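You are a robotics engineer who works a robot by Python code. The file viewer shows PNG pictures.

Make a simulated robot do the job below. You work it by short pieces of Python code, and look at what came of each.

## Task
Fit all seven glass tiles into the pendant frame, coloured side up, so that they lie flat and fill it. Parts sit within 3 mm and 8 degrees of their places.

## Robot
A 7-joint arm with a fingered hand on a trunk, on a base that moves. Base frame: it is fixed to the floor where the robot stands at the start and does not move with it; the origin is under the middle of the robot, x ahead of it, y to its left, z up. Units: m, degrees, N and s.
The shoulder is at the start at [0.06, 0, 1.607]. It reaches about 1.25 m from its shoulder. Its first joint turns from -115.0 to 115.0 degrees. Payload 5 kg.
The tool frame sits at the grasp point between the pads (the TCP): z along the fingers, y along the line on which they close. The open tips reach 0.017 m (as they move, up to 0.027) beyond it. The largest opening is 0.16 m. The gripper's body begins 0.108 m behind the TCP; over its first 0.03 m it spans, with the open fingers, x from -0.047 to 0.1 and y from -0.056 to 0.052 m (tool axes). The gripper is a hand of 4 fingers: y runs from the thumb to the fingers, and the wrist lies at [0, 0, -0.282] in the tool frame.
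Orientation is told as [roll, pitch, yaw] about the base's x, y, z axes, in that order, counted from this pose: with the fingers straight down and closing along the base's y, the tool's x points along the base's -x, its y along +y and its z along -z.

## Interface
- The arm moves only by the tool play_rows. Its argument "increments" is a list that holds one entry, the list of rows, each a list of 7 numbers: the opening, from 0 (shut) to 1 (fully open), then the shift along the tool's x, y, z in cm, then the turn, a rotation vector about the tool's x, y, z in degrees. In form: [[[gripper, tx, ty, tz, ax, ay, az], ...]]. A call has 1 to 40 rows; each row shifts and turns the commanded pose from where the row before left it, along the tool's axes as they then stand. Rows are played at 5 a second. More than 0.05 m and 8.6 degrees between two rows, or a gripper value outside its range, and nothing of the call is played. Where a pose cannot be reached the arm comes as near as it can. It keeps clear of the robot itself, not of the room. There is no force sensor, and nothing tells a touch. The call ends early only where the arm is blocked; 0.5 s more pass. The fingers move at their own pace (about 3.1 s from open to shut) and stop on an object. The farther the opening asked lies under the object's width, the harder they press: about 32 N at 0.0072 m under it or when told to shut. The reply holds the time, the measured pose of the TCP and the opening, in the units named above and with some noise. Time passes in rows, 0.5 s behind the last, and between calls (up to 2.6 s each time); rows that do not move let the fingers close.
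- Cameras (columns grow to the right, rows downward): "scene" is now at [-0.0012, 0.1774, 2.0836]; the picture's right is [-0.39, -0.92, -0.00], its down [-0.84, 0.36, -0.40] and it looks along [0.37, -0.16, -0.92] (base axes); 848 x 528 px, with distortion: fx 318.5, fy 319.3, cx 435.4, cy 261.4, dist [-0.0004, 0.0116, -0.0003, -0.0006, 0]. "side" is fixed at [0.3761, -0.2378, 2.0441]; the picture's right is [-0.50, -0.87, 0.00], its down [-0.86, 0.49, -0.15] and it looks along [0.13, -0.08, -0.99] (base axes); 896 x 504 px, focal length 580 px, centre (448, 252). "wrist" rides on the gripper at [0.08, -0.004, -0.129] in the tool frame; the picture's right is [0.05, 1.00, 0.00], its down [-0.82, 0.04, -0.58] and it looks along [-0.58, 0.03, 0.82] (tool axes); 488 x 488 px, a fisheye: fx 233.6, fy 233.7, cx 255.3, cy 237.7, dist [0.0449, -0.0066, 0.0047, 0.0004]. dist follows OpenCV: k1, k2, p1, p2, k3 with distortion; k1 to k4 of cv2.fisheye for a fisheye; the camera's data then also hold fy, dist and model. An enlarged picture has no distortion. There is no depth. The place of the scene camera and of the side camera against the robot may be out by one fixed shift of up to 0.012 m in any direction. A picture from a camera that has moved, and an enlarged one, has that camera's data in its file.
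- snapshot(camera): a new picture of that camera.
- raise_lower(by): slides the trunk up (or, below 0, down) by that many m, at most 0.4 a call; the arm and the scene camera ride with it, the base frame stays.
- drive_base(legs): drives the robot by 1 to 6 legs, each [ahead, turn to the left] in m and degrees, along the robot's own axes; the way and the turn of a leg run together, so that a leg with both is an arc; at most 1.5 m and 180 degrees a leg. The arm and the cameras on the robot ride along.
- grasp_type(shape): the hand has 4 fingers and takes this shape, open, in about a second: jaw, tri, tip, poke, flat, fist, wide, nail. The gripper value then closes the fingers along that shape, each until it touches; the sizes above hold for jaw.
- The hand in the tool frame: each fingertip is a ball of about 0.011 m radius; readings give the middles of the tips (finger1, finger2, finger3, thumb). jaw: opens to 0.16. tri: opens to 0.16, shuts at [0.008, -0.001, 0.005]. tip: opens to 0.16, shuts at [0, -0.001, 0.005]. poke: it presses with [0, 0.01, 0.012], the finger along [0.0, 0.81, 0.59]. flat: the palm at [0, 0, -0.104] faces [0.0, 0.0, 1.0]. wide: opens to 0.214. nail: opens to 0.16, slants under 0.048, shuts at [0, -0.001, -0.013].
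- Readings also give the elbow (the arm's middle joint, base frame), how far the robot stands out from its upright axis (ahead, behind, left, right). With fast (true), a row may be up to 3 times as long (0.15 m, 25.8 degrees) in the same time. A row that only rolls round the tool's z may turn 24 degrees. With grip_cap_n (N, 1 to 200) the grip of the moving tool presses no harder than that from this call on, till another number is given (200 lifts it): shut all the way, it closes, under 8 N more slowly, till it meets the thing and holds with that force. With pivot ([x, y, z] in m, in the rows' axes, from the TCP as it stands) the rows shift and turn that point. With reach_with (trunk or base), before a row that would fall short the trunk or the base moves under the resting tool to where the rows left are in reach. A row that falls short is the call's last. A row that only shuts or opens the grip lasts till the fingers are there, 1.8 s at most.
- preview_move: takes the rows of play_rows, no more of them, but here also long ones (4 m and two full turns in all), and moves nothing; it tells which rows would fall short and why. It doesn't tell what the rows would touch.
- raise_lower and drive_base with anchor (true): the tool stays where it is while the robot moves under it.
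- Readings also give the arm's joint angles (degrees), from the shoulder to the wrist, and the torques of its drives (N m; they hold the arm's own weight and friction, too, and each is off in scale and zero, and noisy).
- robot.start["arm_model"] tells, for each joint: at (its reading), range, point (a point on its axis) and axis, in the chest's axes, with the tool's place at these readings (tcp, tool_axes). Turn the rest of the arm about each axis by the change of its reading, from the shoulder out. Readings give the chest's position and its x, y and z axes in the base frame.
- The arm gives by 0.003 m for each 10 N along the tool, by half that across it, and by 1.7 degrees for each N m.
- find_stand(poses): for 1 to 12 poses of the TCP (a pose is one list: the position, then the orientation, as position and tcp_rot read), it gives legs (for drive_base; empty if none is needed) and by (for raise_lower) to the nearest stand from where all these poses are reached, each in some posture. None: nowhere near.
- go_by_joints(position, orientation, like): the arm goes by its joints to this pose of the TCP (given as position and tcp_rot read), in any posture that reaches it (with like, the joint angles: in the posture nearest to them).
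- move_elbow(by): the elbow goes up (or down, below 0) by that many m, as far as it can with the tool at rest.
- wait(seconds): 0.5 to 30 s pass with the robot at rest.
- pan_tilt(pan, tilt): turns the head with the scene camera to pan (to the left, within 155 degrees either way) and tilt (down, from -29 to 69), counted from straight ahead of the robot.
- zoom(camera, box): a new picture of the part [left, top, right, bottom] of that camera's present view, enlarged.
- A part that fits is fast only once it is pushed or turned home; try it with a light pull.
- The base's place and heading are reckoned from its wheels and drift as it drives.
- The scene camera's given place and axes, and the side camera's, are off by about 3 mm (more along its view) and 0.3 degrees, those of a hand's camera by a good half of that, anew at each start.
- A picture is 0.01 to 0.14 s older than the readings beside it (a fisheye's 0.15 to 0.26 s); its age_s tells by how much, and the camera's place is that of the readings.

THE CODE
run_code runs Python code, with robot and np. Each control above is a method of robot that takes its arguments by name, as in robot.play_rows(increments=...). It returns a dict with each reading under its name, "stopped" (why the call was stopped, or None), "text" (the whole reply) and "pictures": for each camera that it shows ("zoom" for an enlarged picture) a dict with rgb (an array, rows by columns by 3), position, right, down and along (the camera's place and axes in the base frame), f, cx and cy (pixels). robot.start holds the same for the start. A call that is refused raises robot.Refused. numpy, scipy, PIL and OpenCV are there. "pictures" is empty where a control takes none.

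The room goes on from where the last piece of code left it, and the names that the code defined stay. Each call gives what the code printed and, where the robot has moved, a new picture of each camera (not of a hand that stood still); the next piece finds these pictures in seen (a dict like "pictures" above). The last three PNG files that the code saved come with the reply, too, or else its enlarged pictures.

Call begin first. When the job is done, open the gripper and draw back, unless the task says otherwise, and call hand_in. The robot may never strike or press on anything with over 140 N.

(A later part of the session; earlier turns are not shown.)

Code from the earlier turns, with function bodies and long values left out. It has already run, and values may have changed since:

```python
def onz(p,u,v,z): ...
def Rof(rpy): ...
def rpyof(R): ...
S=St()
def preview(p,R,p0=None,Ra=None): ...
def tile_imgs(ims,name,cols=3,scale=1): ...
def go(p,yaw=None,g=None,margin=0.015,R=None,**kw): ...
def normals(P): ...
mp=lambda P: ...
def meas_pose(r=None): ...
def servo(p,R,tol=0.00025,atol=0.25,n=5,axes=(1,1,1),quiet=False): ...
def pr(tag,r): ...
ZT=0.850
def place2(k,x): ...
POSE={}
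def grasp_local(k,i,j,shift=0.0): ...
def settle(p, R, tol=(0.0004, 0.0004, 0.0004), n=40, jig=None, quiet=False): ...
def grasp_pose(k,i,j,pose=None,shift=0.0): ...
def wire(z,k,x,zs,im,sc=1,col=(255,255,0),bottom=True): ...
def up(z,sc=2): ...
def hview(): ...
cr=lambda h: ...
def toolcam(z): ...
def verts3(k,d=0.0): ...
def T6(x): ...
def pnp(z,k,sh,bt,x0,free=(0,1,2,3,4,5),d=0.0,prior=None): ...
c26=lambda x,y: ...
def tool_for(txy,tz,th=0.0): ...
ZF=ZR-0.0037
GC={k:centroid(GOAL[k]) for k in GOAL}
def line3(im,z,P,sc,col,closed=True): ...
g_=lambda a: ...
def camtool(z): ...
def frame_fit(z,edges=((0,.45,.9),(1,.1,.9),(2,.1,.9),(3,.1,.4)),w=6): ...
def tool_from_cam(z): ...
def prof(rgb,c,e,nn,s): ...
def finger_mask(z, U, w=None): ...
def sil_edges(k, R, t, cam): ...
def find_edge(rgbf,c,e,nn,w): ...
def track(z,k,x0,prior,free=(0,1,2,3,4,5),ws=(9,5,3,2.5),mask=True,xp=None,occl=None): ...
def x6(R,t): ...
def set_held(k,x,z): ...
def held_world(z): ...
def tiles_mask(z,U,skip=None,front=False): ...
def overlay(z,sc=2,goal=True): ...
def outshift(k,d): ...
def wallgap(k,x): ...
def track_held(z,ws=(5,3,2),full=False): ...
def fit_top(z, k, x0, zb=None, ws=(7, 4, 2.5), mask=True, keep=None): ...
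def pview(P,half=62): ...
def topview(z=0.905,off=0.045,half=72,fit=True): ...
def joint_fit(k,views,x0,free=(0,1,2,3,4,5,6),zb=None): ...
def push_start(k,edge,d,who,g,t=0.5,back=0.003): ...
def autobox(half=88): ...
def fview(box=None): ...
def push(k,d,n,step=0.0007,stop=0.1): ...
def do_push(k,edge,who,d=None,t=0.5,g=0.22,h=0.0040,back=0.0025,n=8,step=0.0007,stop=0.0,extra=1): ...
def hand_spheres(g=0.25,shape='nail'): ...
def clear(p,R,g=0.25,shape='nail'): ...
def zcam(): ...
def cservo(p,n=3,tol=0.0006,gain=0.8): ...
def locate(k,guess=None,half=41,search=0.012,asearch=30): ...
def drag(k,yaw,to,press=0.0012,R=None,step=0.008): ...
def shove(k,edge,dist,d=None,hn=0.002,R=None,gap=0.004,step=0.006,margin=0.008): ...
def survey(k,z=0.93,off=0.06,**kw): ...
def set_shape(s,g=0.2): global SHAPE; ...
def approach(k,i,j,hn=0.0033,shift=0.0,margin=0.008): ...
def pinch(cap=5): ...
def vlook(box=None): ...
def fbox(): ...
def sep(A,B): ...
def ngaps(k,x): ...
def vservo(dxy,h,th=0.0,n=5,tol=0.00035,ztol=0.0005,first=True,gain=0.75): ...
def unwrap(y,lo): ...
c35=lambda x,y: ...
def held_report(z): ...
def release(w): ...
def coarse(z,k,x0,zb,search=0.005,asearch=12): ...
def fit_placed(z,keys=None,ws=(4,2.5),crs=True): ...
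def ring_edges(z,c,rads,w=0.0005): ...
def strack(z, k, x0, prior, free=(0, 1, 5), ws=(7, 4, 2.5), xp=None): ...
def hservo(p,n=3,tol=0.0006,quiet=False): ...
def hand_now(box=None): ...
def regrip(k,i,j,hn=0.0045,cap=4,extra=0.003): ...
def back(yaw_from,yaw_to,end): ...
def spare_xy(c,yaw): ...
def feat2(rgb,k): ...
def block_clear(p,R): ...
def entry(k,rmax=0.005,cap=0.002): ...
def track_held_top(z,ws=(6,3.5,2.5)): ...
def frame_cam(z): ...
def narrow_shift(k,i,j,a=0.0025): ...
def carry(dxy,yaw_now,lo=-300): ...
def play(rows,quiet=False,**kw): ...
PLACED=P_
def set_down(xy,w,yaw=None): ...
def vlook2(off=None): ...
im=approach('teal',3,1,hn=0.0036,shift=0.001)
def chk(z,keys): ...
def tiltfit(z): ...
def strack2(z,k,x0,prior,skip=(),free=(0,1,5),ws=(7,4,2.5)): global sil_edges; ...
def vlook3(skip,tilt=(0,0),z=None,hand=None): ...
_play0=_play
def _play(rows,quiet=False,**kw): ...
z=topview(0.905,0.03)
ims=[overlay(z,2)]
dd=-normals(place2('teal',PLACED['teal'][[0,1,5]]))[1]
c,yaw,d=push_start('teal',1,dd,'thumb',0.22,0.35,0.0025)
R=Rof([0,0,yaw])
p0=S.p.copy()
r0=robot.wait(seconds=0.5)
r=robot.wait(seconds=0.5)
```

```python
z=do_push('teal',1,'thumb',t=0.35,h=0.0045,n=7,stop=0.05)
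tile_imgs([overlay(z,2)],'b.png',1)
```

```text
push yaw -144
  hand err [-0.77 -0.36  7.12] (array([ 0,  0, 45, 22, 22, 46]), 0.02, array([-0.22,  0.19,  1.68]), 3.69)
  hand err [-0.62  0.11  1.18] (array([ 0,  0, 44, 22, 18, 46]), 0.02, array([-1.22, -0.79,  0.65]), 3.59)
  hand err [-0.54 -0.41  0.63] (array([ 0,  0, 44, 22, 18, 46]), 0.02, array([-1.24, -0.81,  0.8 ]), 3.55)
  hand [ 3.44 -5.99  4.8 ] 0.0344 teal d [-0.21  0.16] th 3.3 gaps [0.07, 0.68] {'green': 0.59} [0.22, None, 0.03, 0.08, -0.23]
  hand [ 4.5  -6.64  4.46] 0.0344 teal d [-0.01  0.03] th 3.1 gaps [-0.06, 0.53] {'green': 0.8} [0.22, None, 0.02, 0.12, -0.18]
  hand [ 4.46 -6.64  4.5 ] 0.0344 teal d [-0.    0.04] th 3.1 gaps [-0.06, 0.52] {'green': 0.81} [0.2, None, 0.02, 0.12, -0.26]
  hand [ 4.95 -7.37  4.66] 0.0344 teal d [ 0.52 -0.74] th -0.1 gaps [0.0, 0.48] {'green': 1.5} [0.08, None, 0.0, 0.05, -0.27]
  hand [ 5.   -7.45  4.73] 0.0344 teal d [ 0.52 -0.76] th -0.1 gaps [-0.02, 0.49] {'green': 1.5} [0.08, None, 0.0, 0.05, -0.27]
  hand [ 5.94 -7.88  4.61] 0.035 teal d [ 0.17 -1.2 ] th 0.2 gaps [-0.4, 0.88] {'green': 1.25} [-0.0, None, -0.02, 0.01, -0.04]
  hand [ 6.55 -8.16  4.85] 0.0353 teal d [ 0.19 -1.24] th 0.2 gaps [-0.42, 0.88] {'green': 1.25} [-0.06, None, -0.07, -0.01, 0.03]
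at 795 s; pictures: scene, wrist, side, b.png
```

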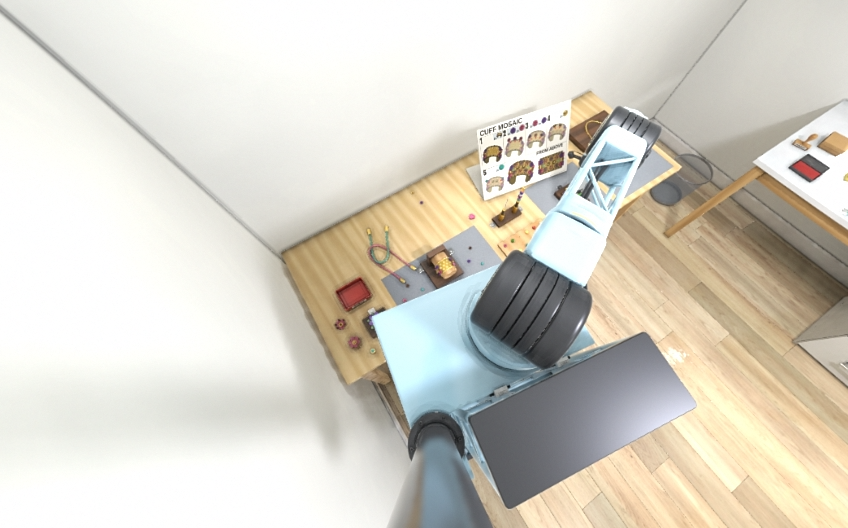

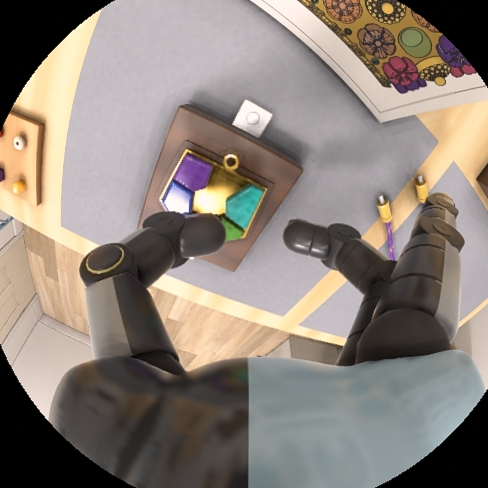

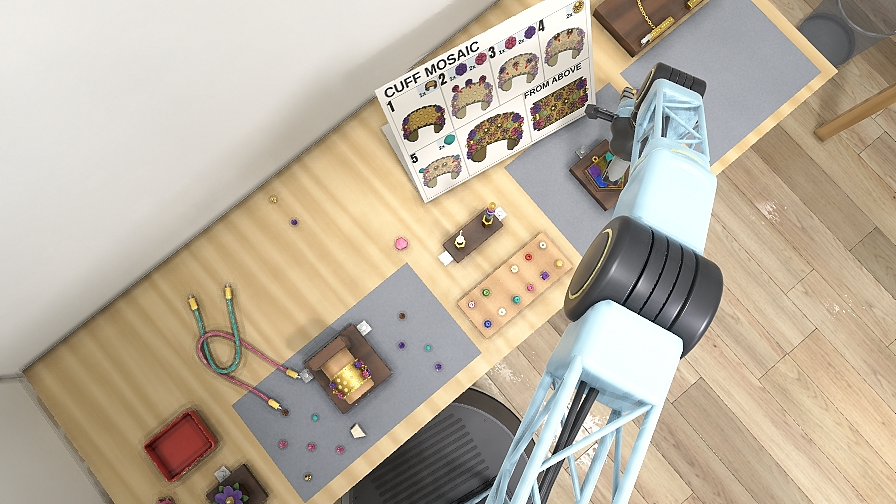

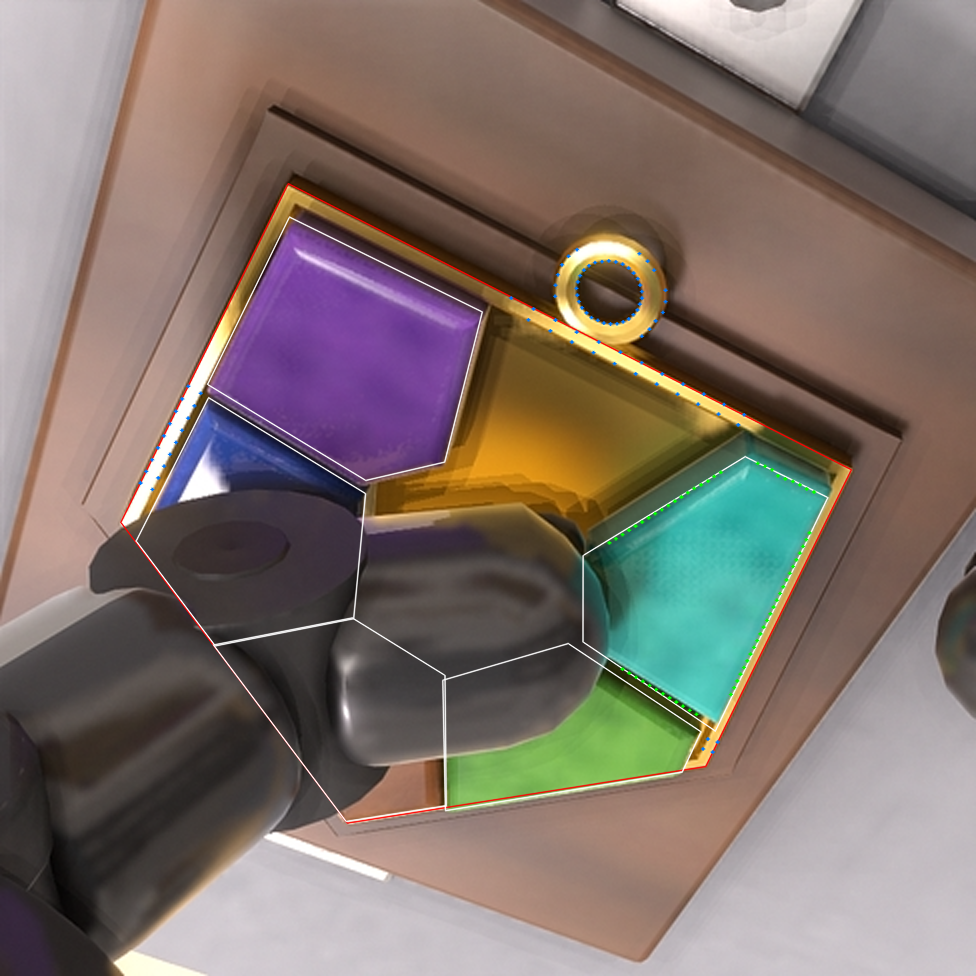

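```python
views=[]
z=topview(0.905,0.03);views.append(z);ims=[overlay(z,1.5)]
go([0.49,-0.69,0.93],-200,quiet=True);z=topview(0.905,0.03);views.append(z);ims.append(overlay(z,1.5))
go([0.49,-0.69,0.93],-264,quiet=True);z=topview(0.905,0.03);views.append(z);ims.append(overlay(z,1.5))
tile_imgs(ims,'b.png',3,0.85)
for k in PLACED: joint_fit(k,views,PLACED[k])
for k,(i,j) in dict(cream=(2,0),pink=(1,4)).items():
    c,yaw,w=grasp_pose(k,i,j,np.r_[GC[k],0]);R=Rof([0,0,yaw]);p=np.r_[c,ZF+0.002];print(k,c,yaw,w,block_clear(p,R),{a:round(b,3) for a,b in clear(p,R).items()},preview(p,R)['text'][:60])
```

```text
(array([ 0,  0,  5, 32, 48, 48]), 0.02, array([-0.85,  1.04,  0.02]), 3.68)
purple d [0.57 1.11] th 0.2 gaps [0.1, -0.23] {'blue': 0.89} [0.18, 0.22, 0.07, 0.09, 0.3]
green d [-1.45 -0.19] th 0.3 gaps [-0.29, 1.11] {'brown': -0.27, 'teal': 1.39} [0.02, 0.14, -0.0, 0.1, 0.04]
brown d [-0.82  0.25] th -0.3 gaps [-0.04, 0.51] {'green': -0.29, 'blue': -0.16} [0.09, 0.03, 0.11, 0.04, 0.1]
blue d [-0.62 -0.05] th 0.7 gaps [0.73, 0.31] {'purple': 0.89, 'brown': -0.58} [0.08, 0.3, 0.31, 0.12, 0.07]
teal d [ 0.86 -0.65] th -0.0 gaps [-0.0, 0.13] {'green': 2.0} [0.02, 0.03, 0.33, 0.03, 0.17]
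(array([ 0,  0, 38, 46, 22, 51]), 0.02, array([-0.02, -1.76,  1.2 ]), 3.79)
purple d [0.76 0.87] th -0.0 gaps [-0.03, 0.04] {'blue': 1.04} [0.05, 0.01, 0.07, -0.0, 0.34]
green d [-1.31 -0.13] th -0.5 gaps [-0.18, 1.06] {'brown': -0.24, 'teal': 1.88} [-0.02, 0.12, 0.0, 0.18, 0.11]
brown d [-0.71  0.47] th 0.5 gaps [-0.12, 0.72] {'green': -0.29, 'blue': -0.66} [0.63, 0.06, 0.25, 0.01, 0.1]
blue d [-0.44  0.25] th 1.6 gaps [0.24, 0.25] {'purple': 0.76, 'brown': -0.47} [0.01, 0.18, -0.07, 0.31, 0.03]
teal d [ 1.   -0.66] th -0.1 gaps [-0.07, -0.0] {'green': 2.02} [0.06, 0.04, 0.15, 0.03, 0.11]
(array([ 0, 48, 22, 17,  0, 51]), 0.02, array([-1.67, -1.37,  0.69]), 3.95)
purple d [0.73 0.77] th 0.5 gaps [-0.06, 0.05] {'blue': 0.8} [0.05, 0.02, 0.16, 0.03, 0.19]
green d [-1.39 -0.1 ] th 0.5 gaps [-0.23, 1.17] {'brown': -0.13, 'teal': 2.01} [0.04, 0.07, 0.11, 0.09, 0.09]
brown d [-0.72  0.21] th 0.1 gaps [0.11, 0.56] {'green': -0.37, 'blue': -0.33} [0.07, -0.03, 0.01, 0.59, -0.0]
blue d [-0.39  0.13] th 0.6 gaps [0.58, 0.43] {'purple': 0.86, 'brown': -0.21} [-0.06, 0.04, -0.09, 0.01, 0.05]
teal d [ 0.84 -0.61] th -0.2 gaps [0.01, 0.14] {'green': 1.83} [-0.05, -0.13, 0.03, -0.02, 0.09]
purple d [0.69 0.76] h -0.37 tilt [-2.   0.3] th 0.3 delta 0.26 gaps [0.02, 0.11] rms 0.1
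green d [-1.34 -0.08] h 0.14 tilt [ 0.5 -0.2] th 0.3 delta 0.13 gaps [-0.12, 1.18] rms 0.09
brown d [-0.8   0.26] h 0.09 tilt [-0.3  0.7] th 0.3 delta 0.09 gaps [-0.01, 0.54] rms 0.17
blue d [-0.39 -0.06] h 0.2 tilt [-1.4 -1. ] th 0.9 delta 0.19 gaps [0.71, 0.51] rms 0.14
teal d [ 0.83 -0.7 ] h 0.06 tilt [-0.6  0.5] th -0.1 delta 0.09 gaps [-0.07, 0.17] rms 0.1
cream [ 0.5259 -0.6892] 95.89704910789534 0.018571019109870326 0.01 {'post': np.float64(0.203), 'cuff': np.float64(0.554), 'card': np.float64(0.063), 'wall': np.float64(0.345), 'beads': np.float64(0.128)} every row is in reach
fingertips at the last pose, as now be
pink [ 0.5051 -0.6888] 90.03180443429558 0.022819255024201658 0.0262 {'post': np.float64(0.205), 'cuff': np.float64(0.541), 'card': np.float64(0.081), 'wall': np.float64(0.366), 'beads': np.float64(0.113)} every row is in reach
fingertips at the last pose, as now be
at 805 s; pictures: scene, wrist, side, b.png
```

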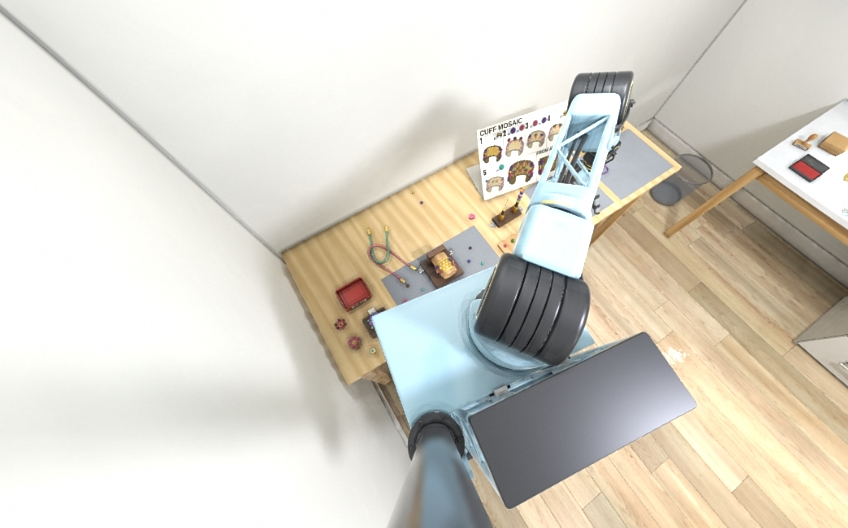

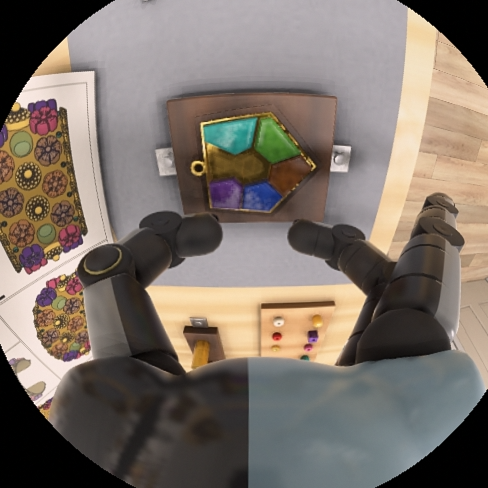

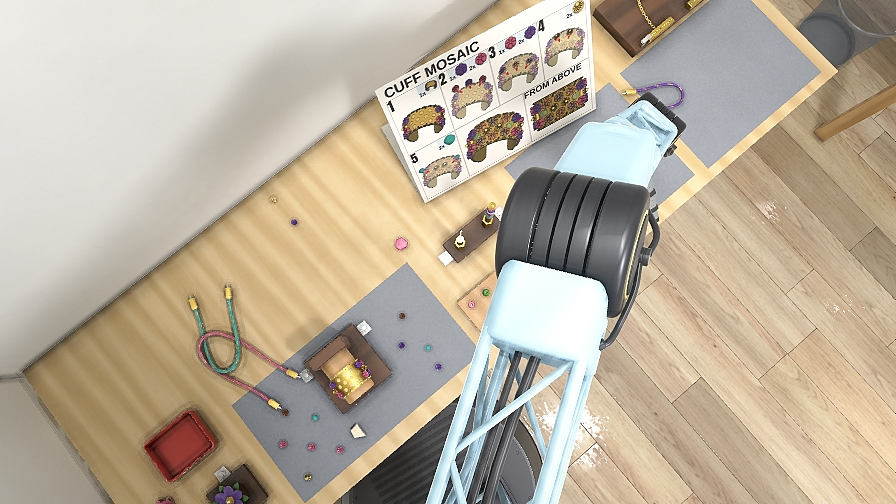

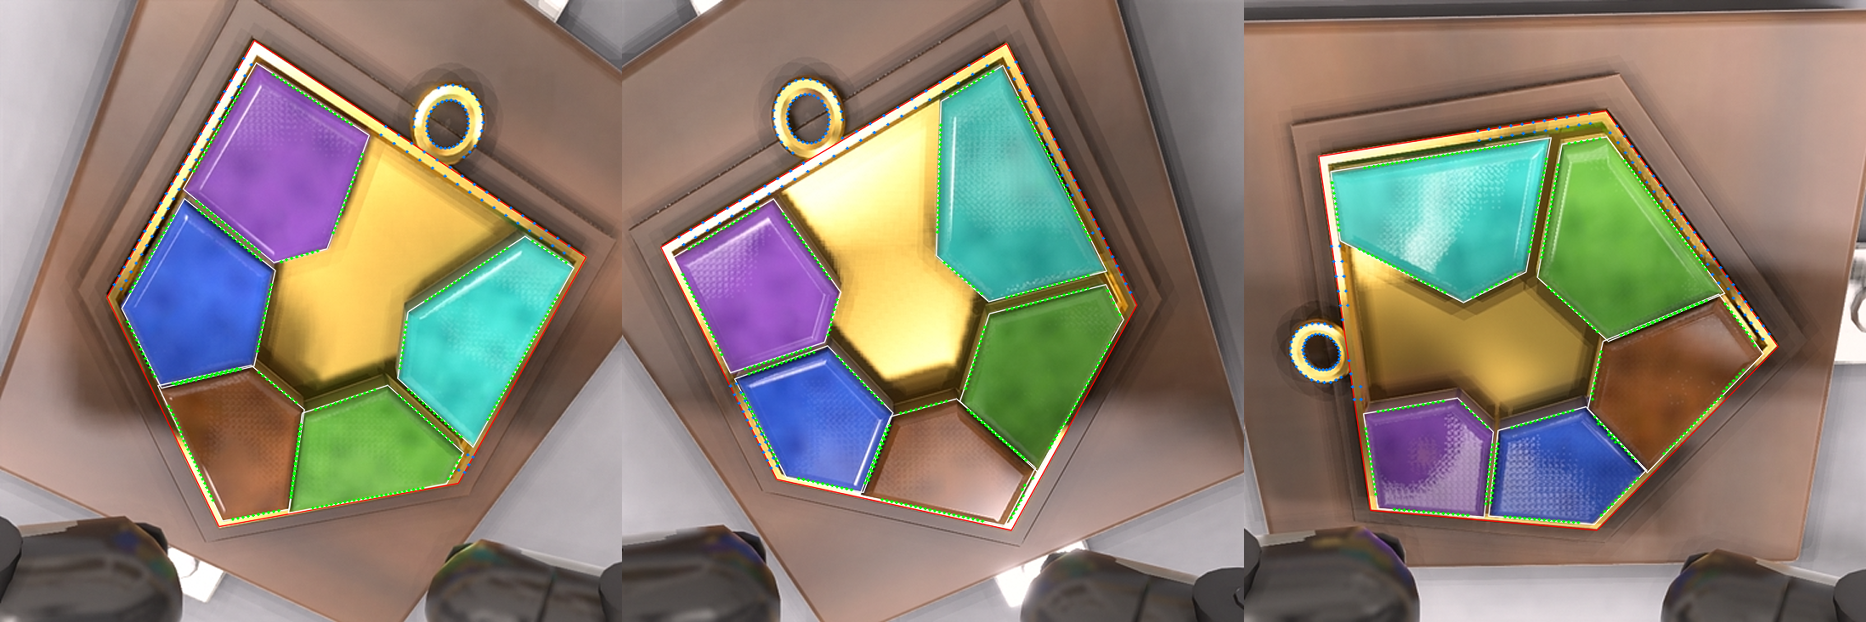

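```python
for k in PLACED: PLACED[k]=joint_fit(k,views,PLACED[k],free=(0,1,5))[:6]
back(-264,4,[0.32,-0.05,1.06])
go([0.31,0.0,0.97],quiet=True)
im=survey('cream',z=0.95,off=0.0);z=pview(np.r_[POSE['cream'][:2],ZT],150)
tile_imgs([im,up(z,2)],'b.png',2)
```

```text
purple d [0.74 0.88] h 0.0 tilt [0. 0.] th 0.3 delta 0.1 gaps [-0.05, -0.01] rms 0.14
green d [-1.39 -0.13] h 0.0 tilt [0. 0.] th 0.3 delta 0.1 gaps [-0.2, 1.15] rms 0.09
brown d [-0.76  0.3 ] h 0.0 tilt [0. 0.] th 0.1 delta 0.1 gaps [0.05, 0.61] rms 0.17
blue d [-0.53  0.13] h 0.0 tilt [0. 0.] th 1.0 delta 0.1 gaps [0.49, 0.28] rms 0.16
teal d [ 0.87 -0.65] h 0.0 tilt [0. 0.] th -0.1 delta 0.1 gaps [-0.01, 0.12] rms 0.11
Traceback (most recent call last):
  File "code112", line 2, in <module>
    back(-264,4,[0.32,-0.05,1.06])
    ~~~~^^^^^^^^^^^^^^^^^^^^^^^^^^
  File "code64", line 4, in back
    go(end,step=0.04,quiet=True)
    ~~^^^^^^^^^^^^^^^^^^^^^^^^^^
  File "code16", line 35, in go
    if 'every row is in reach' not in pv['text']: raise RuntimeError(pv['text'])
                                                  ^^^^^^^^^^^^^^^^^^^^^^^^^^^^^^
RuntimeError: would fall short: row 5 (row 5: joint 4 at its end (1 is at the shoulder); short by 0.03 m and 0.0 degrees; the last pose is in reach with the trunk moved by 0.05 m; with reach_with the robot looks for a place from which the rows are in reach)
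fingertips at the last pose, as now bent (base frame): [[0.283, 0.071, 1.074], [0.319, -0.019, 1.073], [0.343, 0.074, 1.073], [0.323, -0.082, 1.075]]
at 814 s; pictures: scene, wrist, side
```

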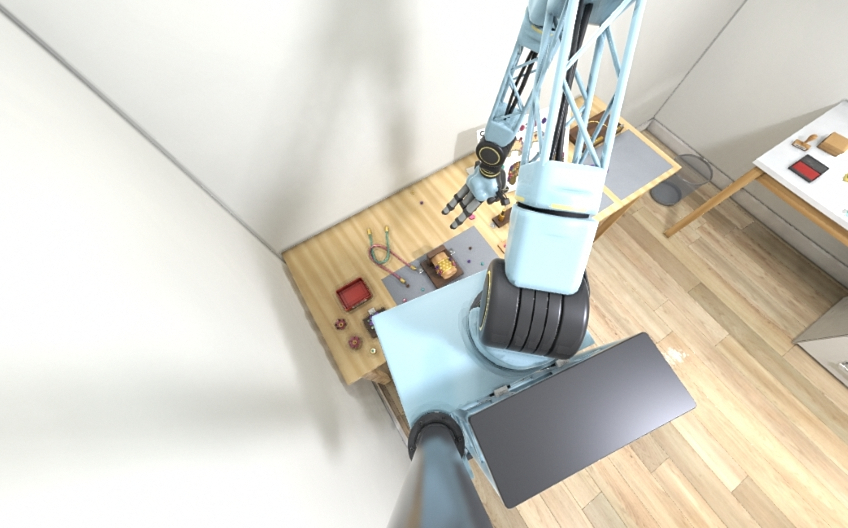

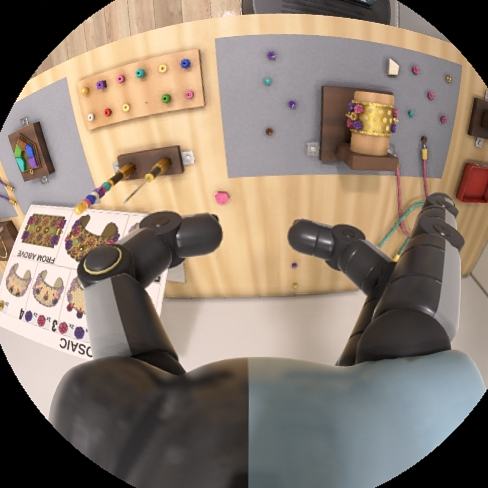

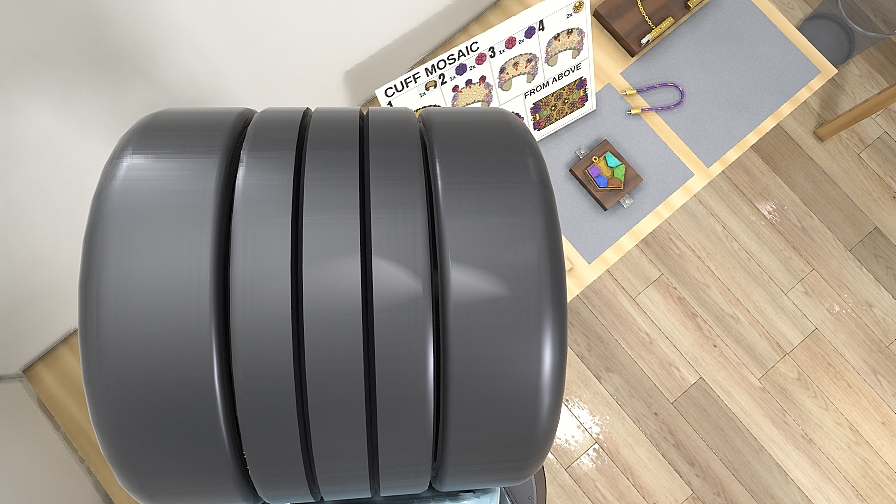

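```python
def trunk(by):
    p0=S.p.copy();r0=robot.wait(seconds=0.5);robot.raise_lower(by=by);r=robot.wait(seconds=0.5)
    S.p=p0+[0,0,r['chest position'][2]-r0['chest position'][2]];print('trunk',r['chest position'],r['position'],S.p,r['elbow'])
go([0.42,-0.18,1.02],quiet=True);trunk(0.06)
go([0.34,-0.12,1.03],quiet=True)
go([0.30,-0.02,0.99],quiet=True)
im=survey('cream',z=0.95,off=-0.01);z=pview(np.r_[POSE['cream'][:2],ZT],150)
tile_imgs([im,up(z,2)],'b.png',2)
```

```text
trunk [0.0013, 0.0, 1.6162] [0.4209, -0.1804, 1.0814] [ 0.4228 -0.1798  1.0799] [0.5183, -0.0721, 1.8063]
cream at [0.3108 0.0101] -91.4 [0.01, 0.02, 0.02, 0.02] 68.7
at 823 s; pictures: scene, wrist, side, b.png
```

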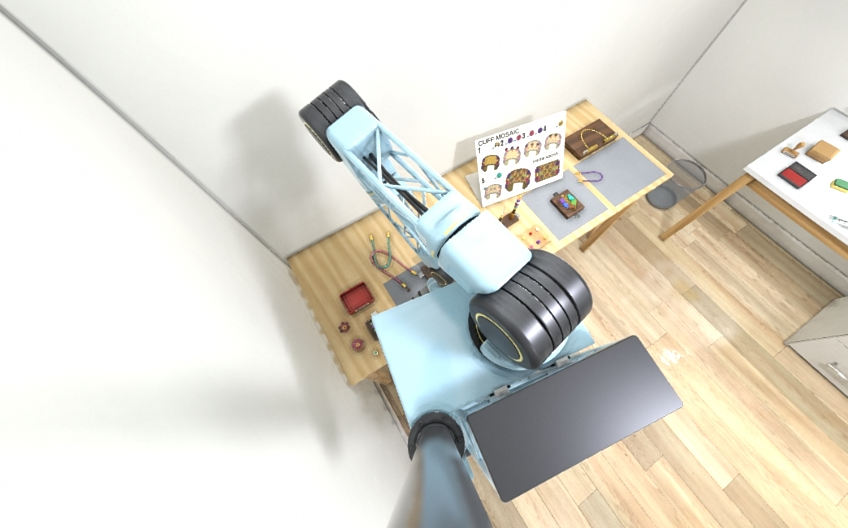

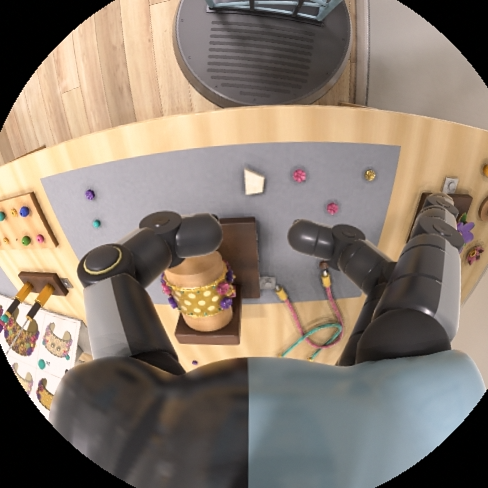

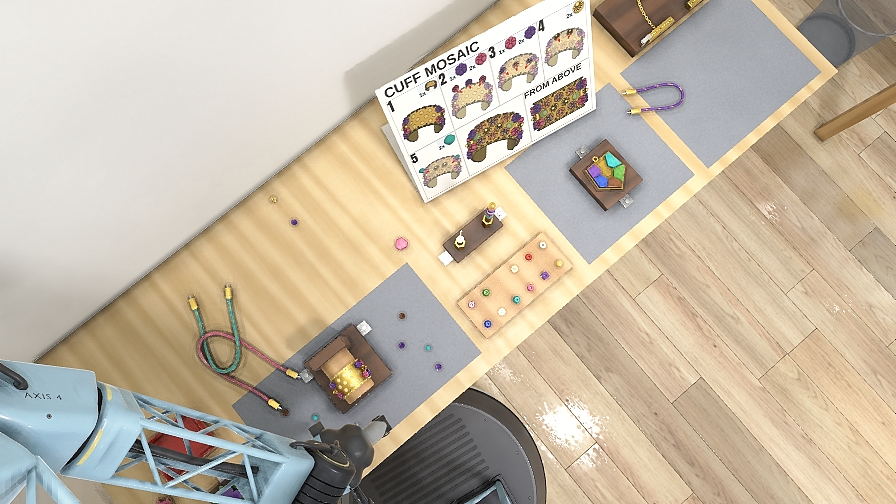

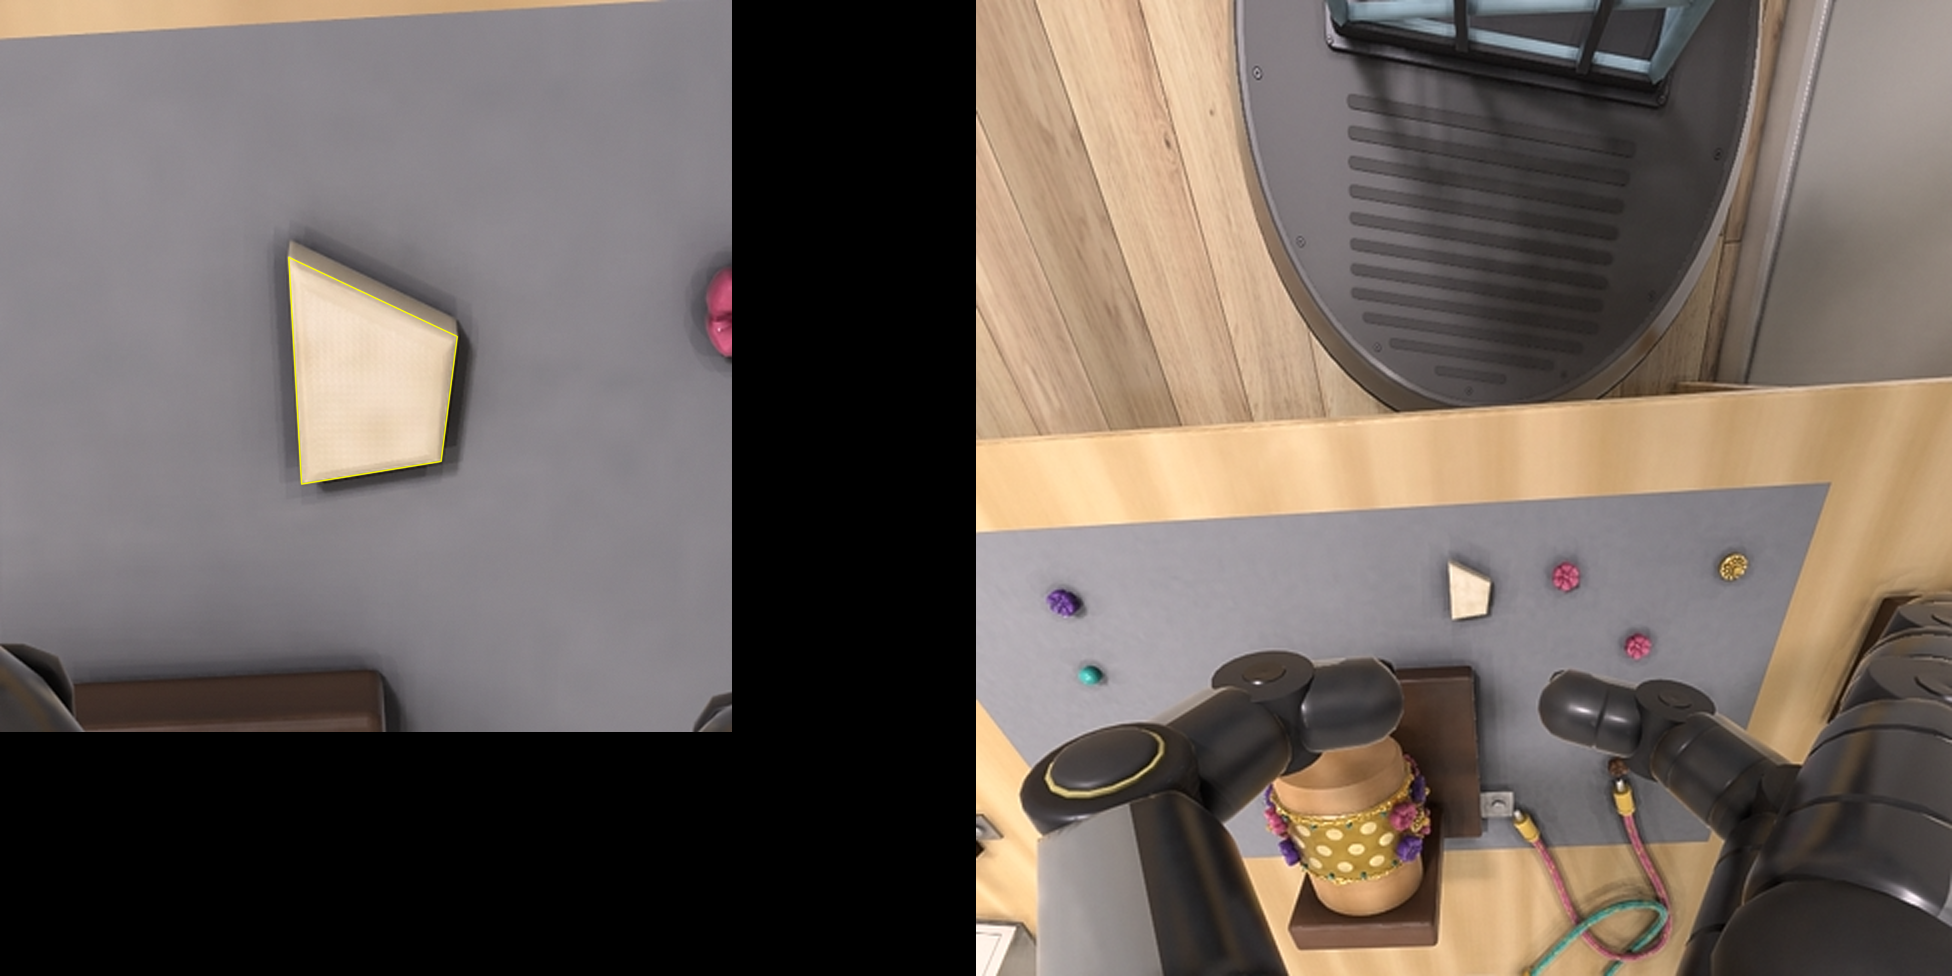

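```python
print(S.last['elbow'],S.last['joint angles'])
for nm,uv in dict(b1=((1566-976)/2,577/2),b2=((1637-976)/2,646/2),c1=((1470-976)/2,668/2),c2=((1400-976)/2,670/2),edge1=(100/2,432/2),edge2=(800/2,388/2),pb=((1062-976)/2,602/2),tb=((1090-976)/2,675/2)).items(): print(nm,onz(z,*uv,0.853).round(3))
for yaw in (0,20,40,60,90,-20,-40,-90):
    R=Rof([0,0,yaw]);print(yaw,[round(clear(np.array([0.311-0.003*i,0.033-0.03*i,0.8716]),R,1,'poke')['cuff'],3) for i in range(5)],round(clear(np.array([0.305,-0.10,0.854]),R,0.2,'nail')['cuff'],3))
```

```text
[0.5372, 0.1549, 1.6046] [-18.8, 85.3, -9.9, 135.3, -14.9, -41.4, -64.4]
b1 [0.298 0.056 0.853]
b2 [0.33  0.101 0.853]
c1 [0.353 0.016 0.853]
c2 [ 0.359 -0.021  0.853]
edge1 [ 0.262 -0.156  0.853]
edge2 [0.215 0.12  0.853]
pb [ 0.339 -0.189  0.853]
tb [ 0.382 -0.189  0.853]
0 [np.float64(0.025), np.float64(0.013), np.float64(0.012), np.float64(0.013), np.float64(0.016)] 0.007
20 [np.float64(0.016), np.float64(0.024), np.float64(0.017), np.float64(0.025), np.float64(0.033)] 0.031
40 [np.float64(0.002), np.float64(0.01), np.float64(0.019), np.float64(0.027), np.float64(0.033)] 0.021
60 [np.float64(-0.002), np.float64(-0.001), np.float64(0.007), np.float64(0.015), np.float64(0.026)] 0.016
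90 [np.float64(0.013), np.float64(-0.01), np.float64(-0.002), np.float64(0.006), np.float64(0.014)] -0.004
-20 [np.float64(0.025), np.float64(0.005), np.float64(-0.003), np.float64(-0.012), np.float64(-0.004)] -0.025
-40 [np.float64(0.015), np.float64(-0.0), np.float64(-0.012), np.float64(-0.024), np.float64(-0.016)] -0.044
-90 [np.float64(-0.018), np.float64(-0.031), np.float64(-0.028), np.float64(-0.025), np.float64(-0.017)] -0.026
at 823 s; pictures: none, as the robot has not moved
```

```python
go([0.30,0.02,0.97],15,quiet=True);set_shape('poke')
shove('cream',0,0.11,d=[-0.03,-1],R=Rof([0,0,15]))
im=survey('cream',z=0.93,off=0.01,search=0.018,asearch=40);print(normals(place2('cream',POSE['cream'])).round(2))
c,yaw,w=grasp_pose('cream',2,0);print(c,yaw,w,spare_xy(c,yaw),clear(np.r_[c,0.854],Rof([0,0,yaw]),0.2))
tile_imgs([im],'b.png',1)
```

```text
shove yaw 178 from [0.3115 0.0328 0.8716]
  cam-based err [0.07 1.84 0.5 ]
  cam-based err [ 1.02 -0.95 -1.44]
  end [  -3.1 -113.8   -2.3]
cream at [ 0.2888 -0.0875] -135.6 [0.08, 0.01, 0.03, 0.06] 31.9
[[ 0.69  0.73]
 [-0.45  0.89]
 [-0.59 -0.81]
 [ 0.89 -0.46]]
[ 0.2899 -0.0863] -39.670121004117036 0.018571019109870326 [[0.393, -0.009], [0.377, -0.028], [0.347, 0.029], [0.331, 0.01]] {'post': np.float64(0.28046458933958557), 'cuff': np.float64(-0.03452487149137729), 'card': np.float64(0.38200943628529277), 'wall': np.float64(0.4333528191492441), 'beads': np.float64(0.1668164222702211)}
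at 841 s; pictures: scene, wrist, side, b.png
```

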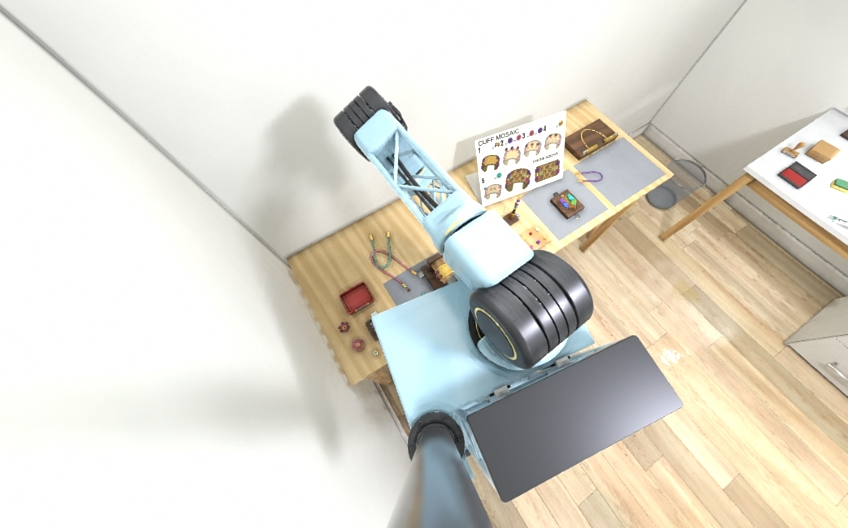

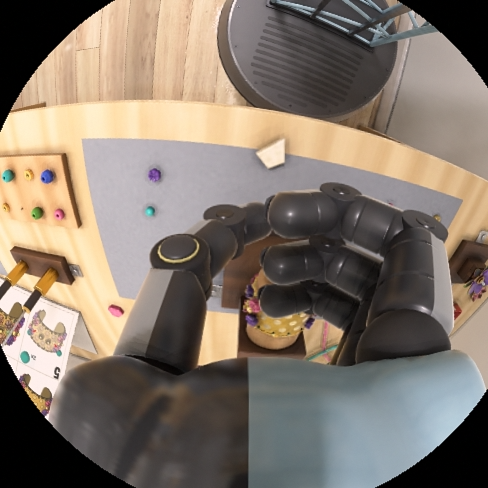

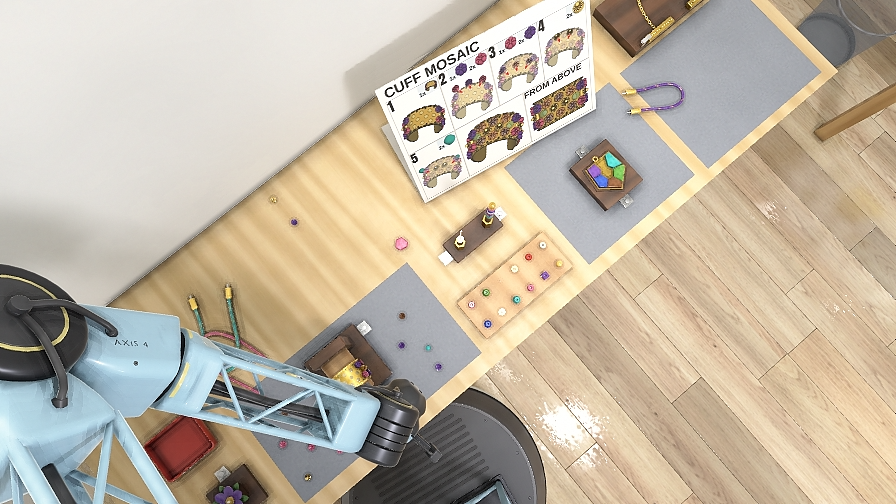

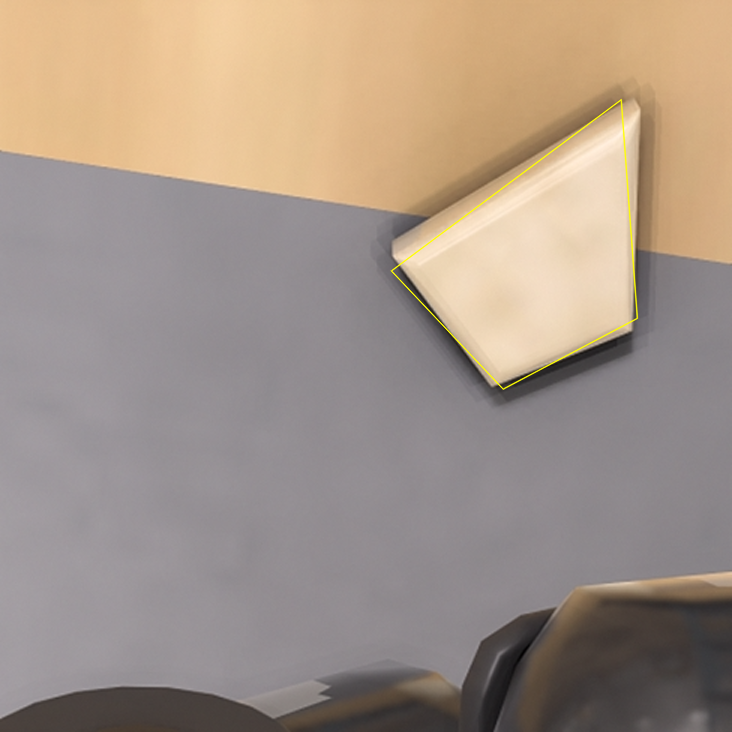

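```python
im=survey('cream',z=0.93,off=0.01,search=0.006,asearch=20);print(normals(place2('cream',POSE['cream'])).round(2))
for ij in((2,0),(0,2)):
    c,yaw,w=grasp_pose('cream',*ij);R=Rof([0,0,yaw]);print(ij,c,yaw,w,spare_xy(c,yaw),{a:round(b,3) for a,b in clear(np.r_[c,0.854],R,0.2).items()})
zz=pview(np.r_[POSE['cream'][:2],ZT],150)
tile_imgs([im,up(zz,2)],'b.png',2)
```

```text
cream at [ 0.2878 -0.0871] -141.9 [-0.01, -0.02, -0.0, -0.01] 56.2
[[ 0.76  0.65]
 [-0.35  0.94]
 [-0.67 -0.74]
 [ 0.83 -0.56]]
(2, 0) [ 0.289  -0.0859] -45.97623970678638 0.018571019109870326 [[0.4, -0.021], [0.382, -0.038], [0.358, 0.023], [0.34, 0.005]] {'post': np.float64(0.284), 'cuff': np.float64(-0.038), 'card': np.float64(0.371), 'wall': np.float64(0.428), 'beads': np.float64(0.174)}
(0, 2) [ 0.288  -0.0869] 134.02376029321363 0.018571019109870326 [[0.177, -0.152], [0.195, -0.135], [0.219, -0.195], [0.237, -0.178]] {'post': np.float64(0.235), 'cuff': np.float64(0.013), 'card': np.float64(0.352), 'wall': np.float64(0.489), 'beads': np.float64(0.138)}
at 844 s; pictures: scene, wrist, side, b.png
```

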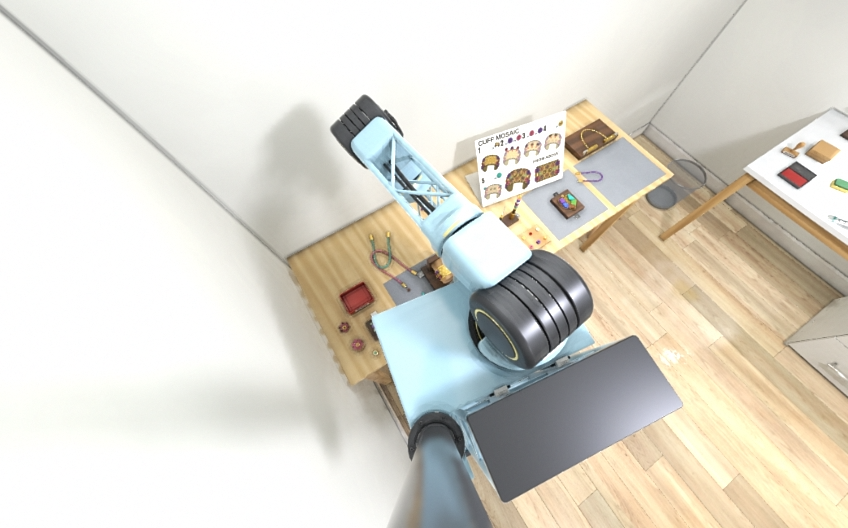

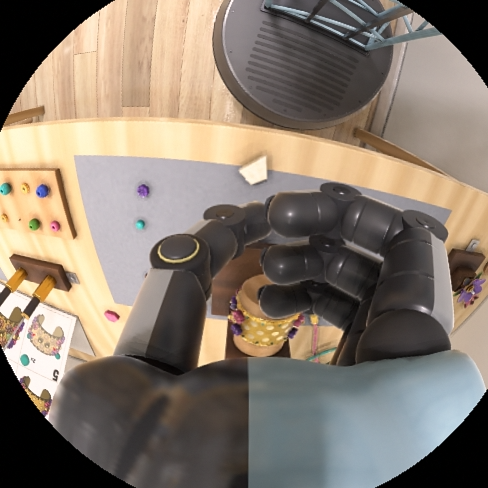

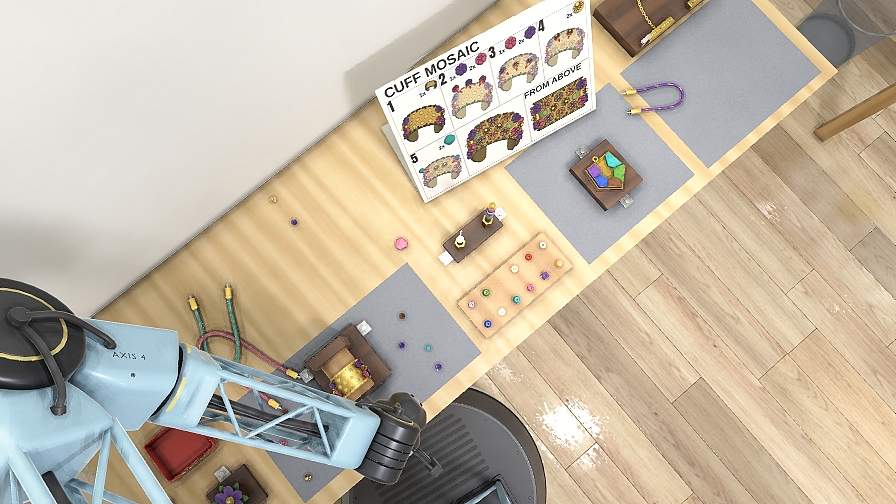

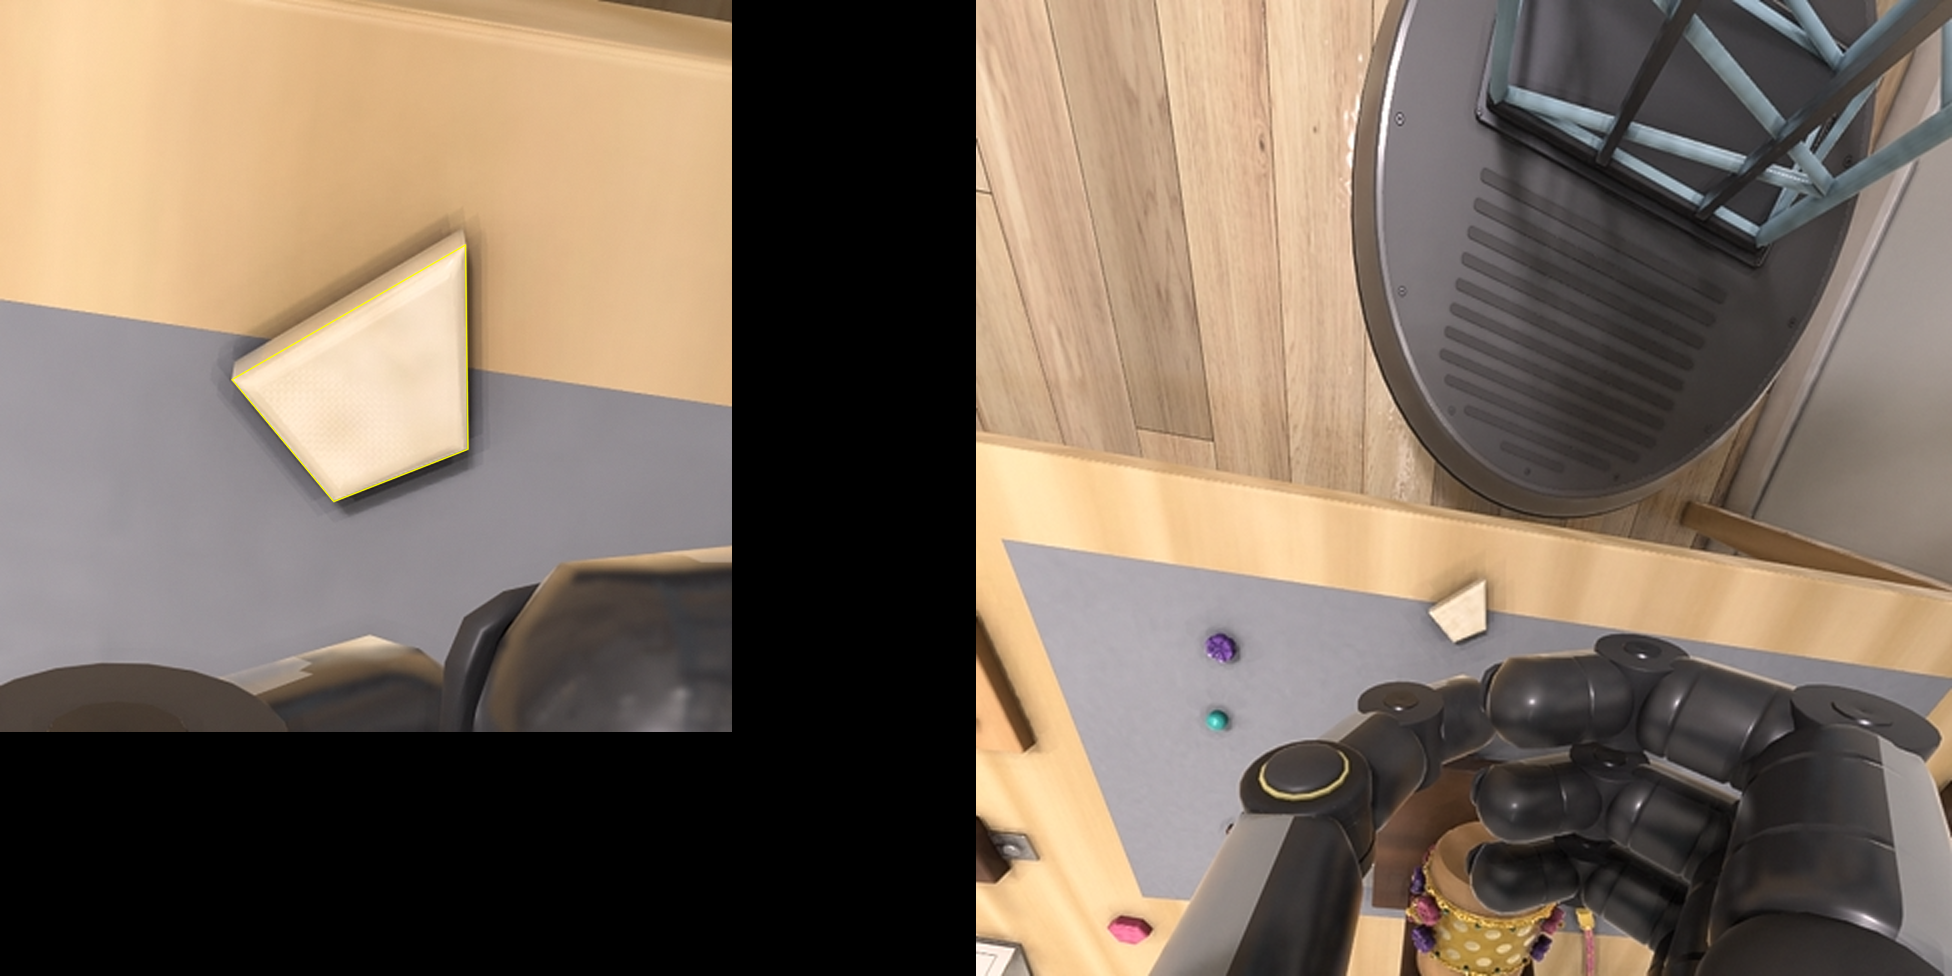

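```python
go([0.30,-0.11,1.0],quiet=True);set_shape('nail',0.2)
for yw in(-60,-140,-226):
    r=go([0.31,-0.13,1.0],yw,quiet=True);print(r['joint angles'],r['elbow'])
c,yaw,w=grasp_pose('cream',0,2);print(preview(np.r_[c,0.852],Rof([0,0,yaw]))['text'][:300])
im=survey('cream',z=0.95,off=0.01,search=0.006,asearch=12);tile_imgs([im],'b.png',1)
```

```text
g 0.2 w 0.0319 [[0.0308, 0.1256, -0.015], [0.0003, 0.0257, -0.0118], [-0.0292, 0.1239, -0.0139], [-0.0003, -0.0292, -0.0136]] t 849.8
[13.7, 76.3, -10.4, 137.3, -18.4, -34.7, -31.2] [0.5363, -0.1264, 1.685]
[35.6, 75.6, 5.6, 137.4, 9.9, -33.2, 7.4] [0.4616, -0.287, 1.692]
[62.9, 82.5, 24.6, 137.6, 35.3, -44.8, 49.9] [0.3055, -0.4382, 1.6326]
every row is in reach
fingertips at the last pose, as now bent (base frame): [[0.219, -0.196, 0.866], [0.269, -0.106, 0.864], [0.178, -0.152, 0.865], [0.308, -0.067, 0.866]]
cream at [ 0.2884 -0.0862] -141.4 [0.07, -0.08, 0.0, -0.21] 64.6
at 859 s; pictures: scene, wrist, side, b.png
```

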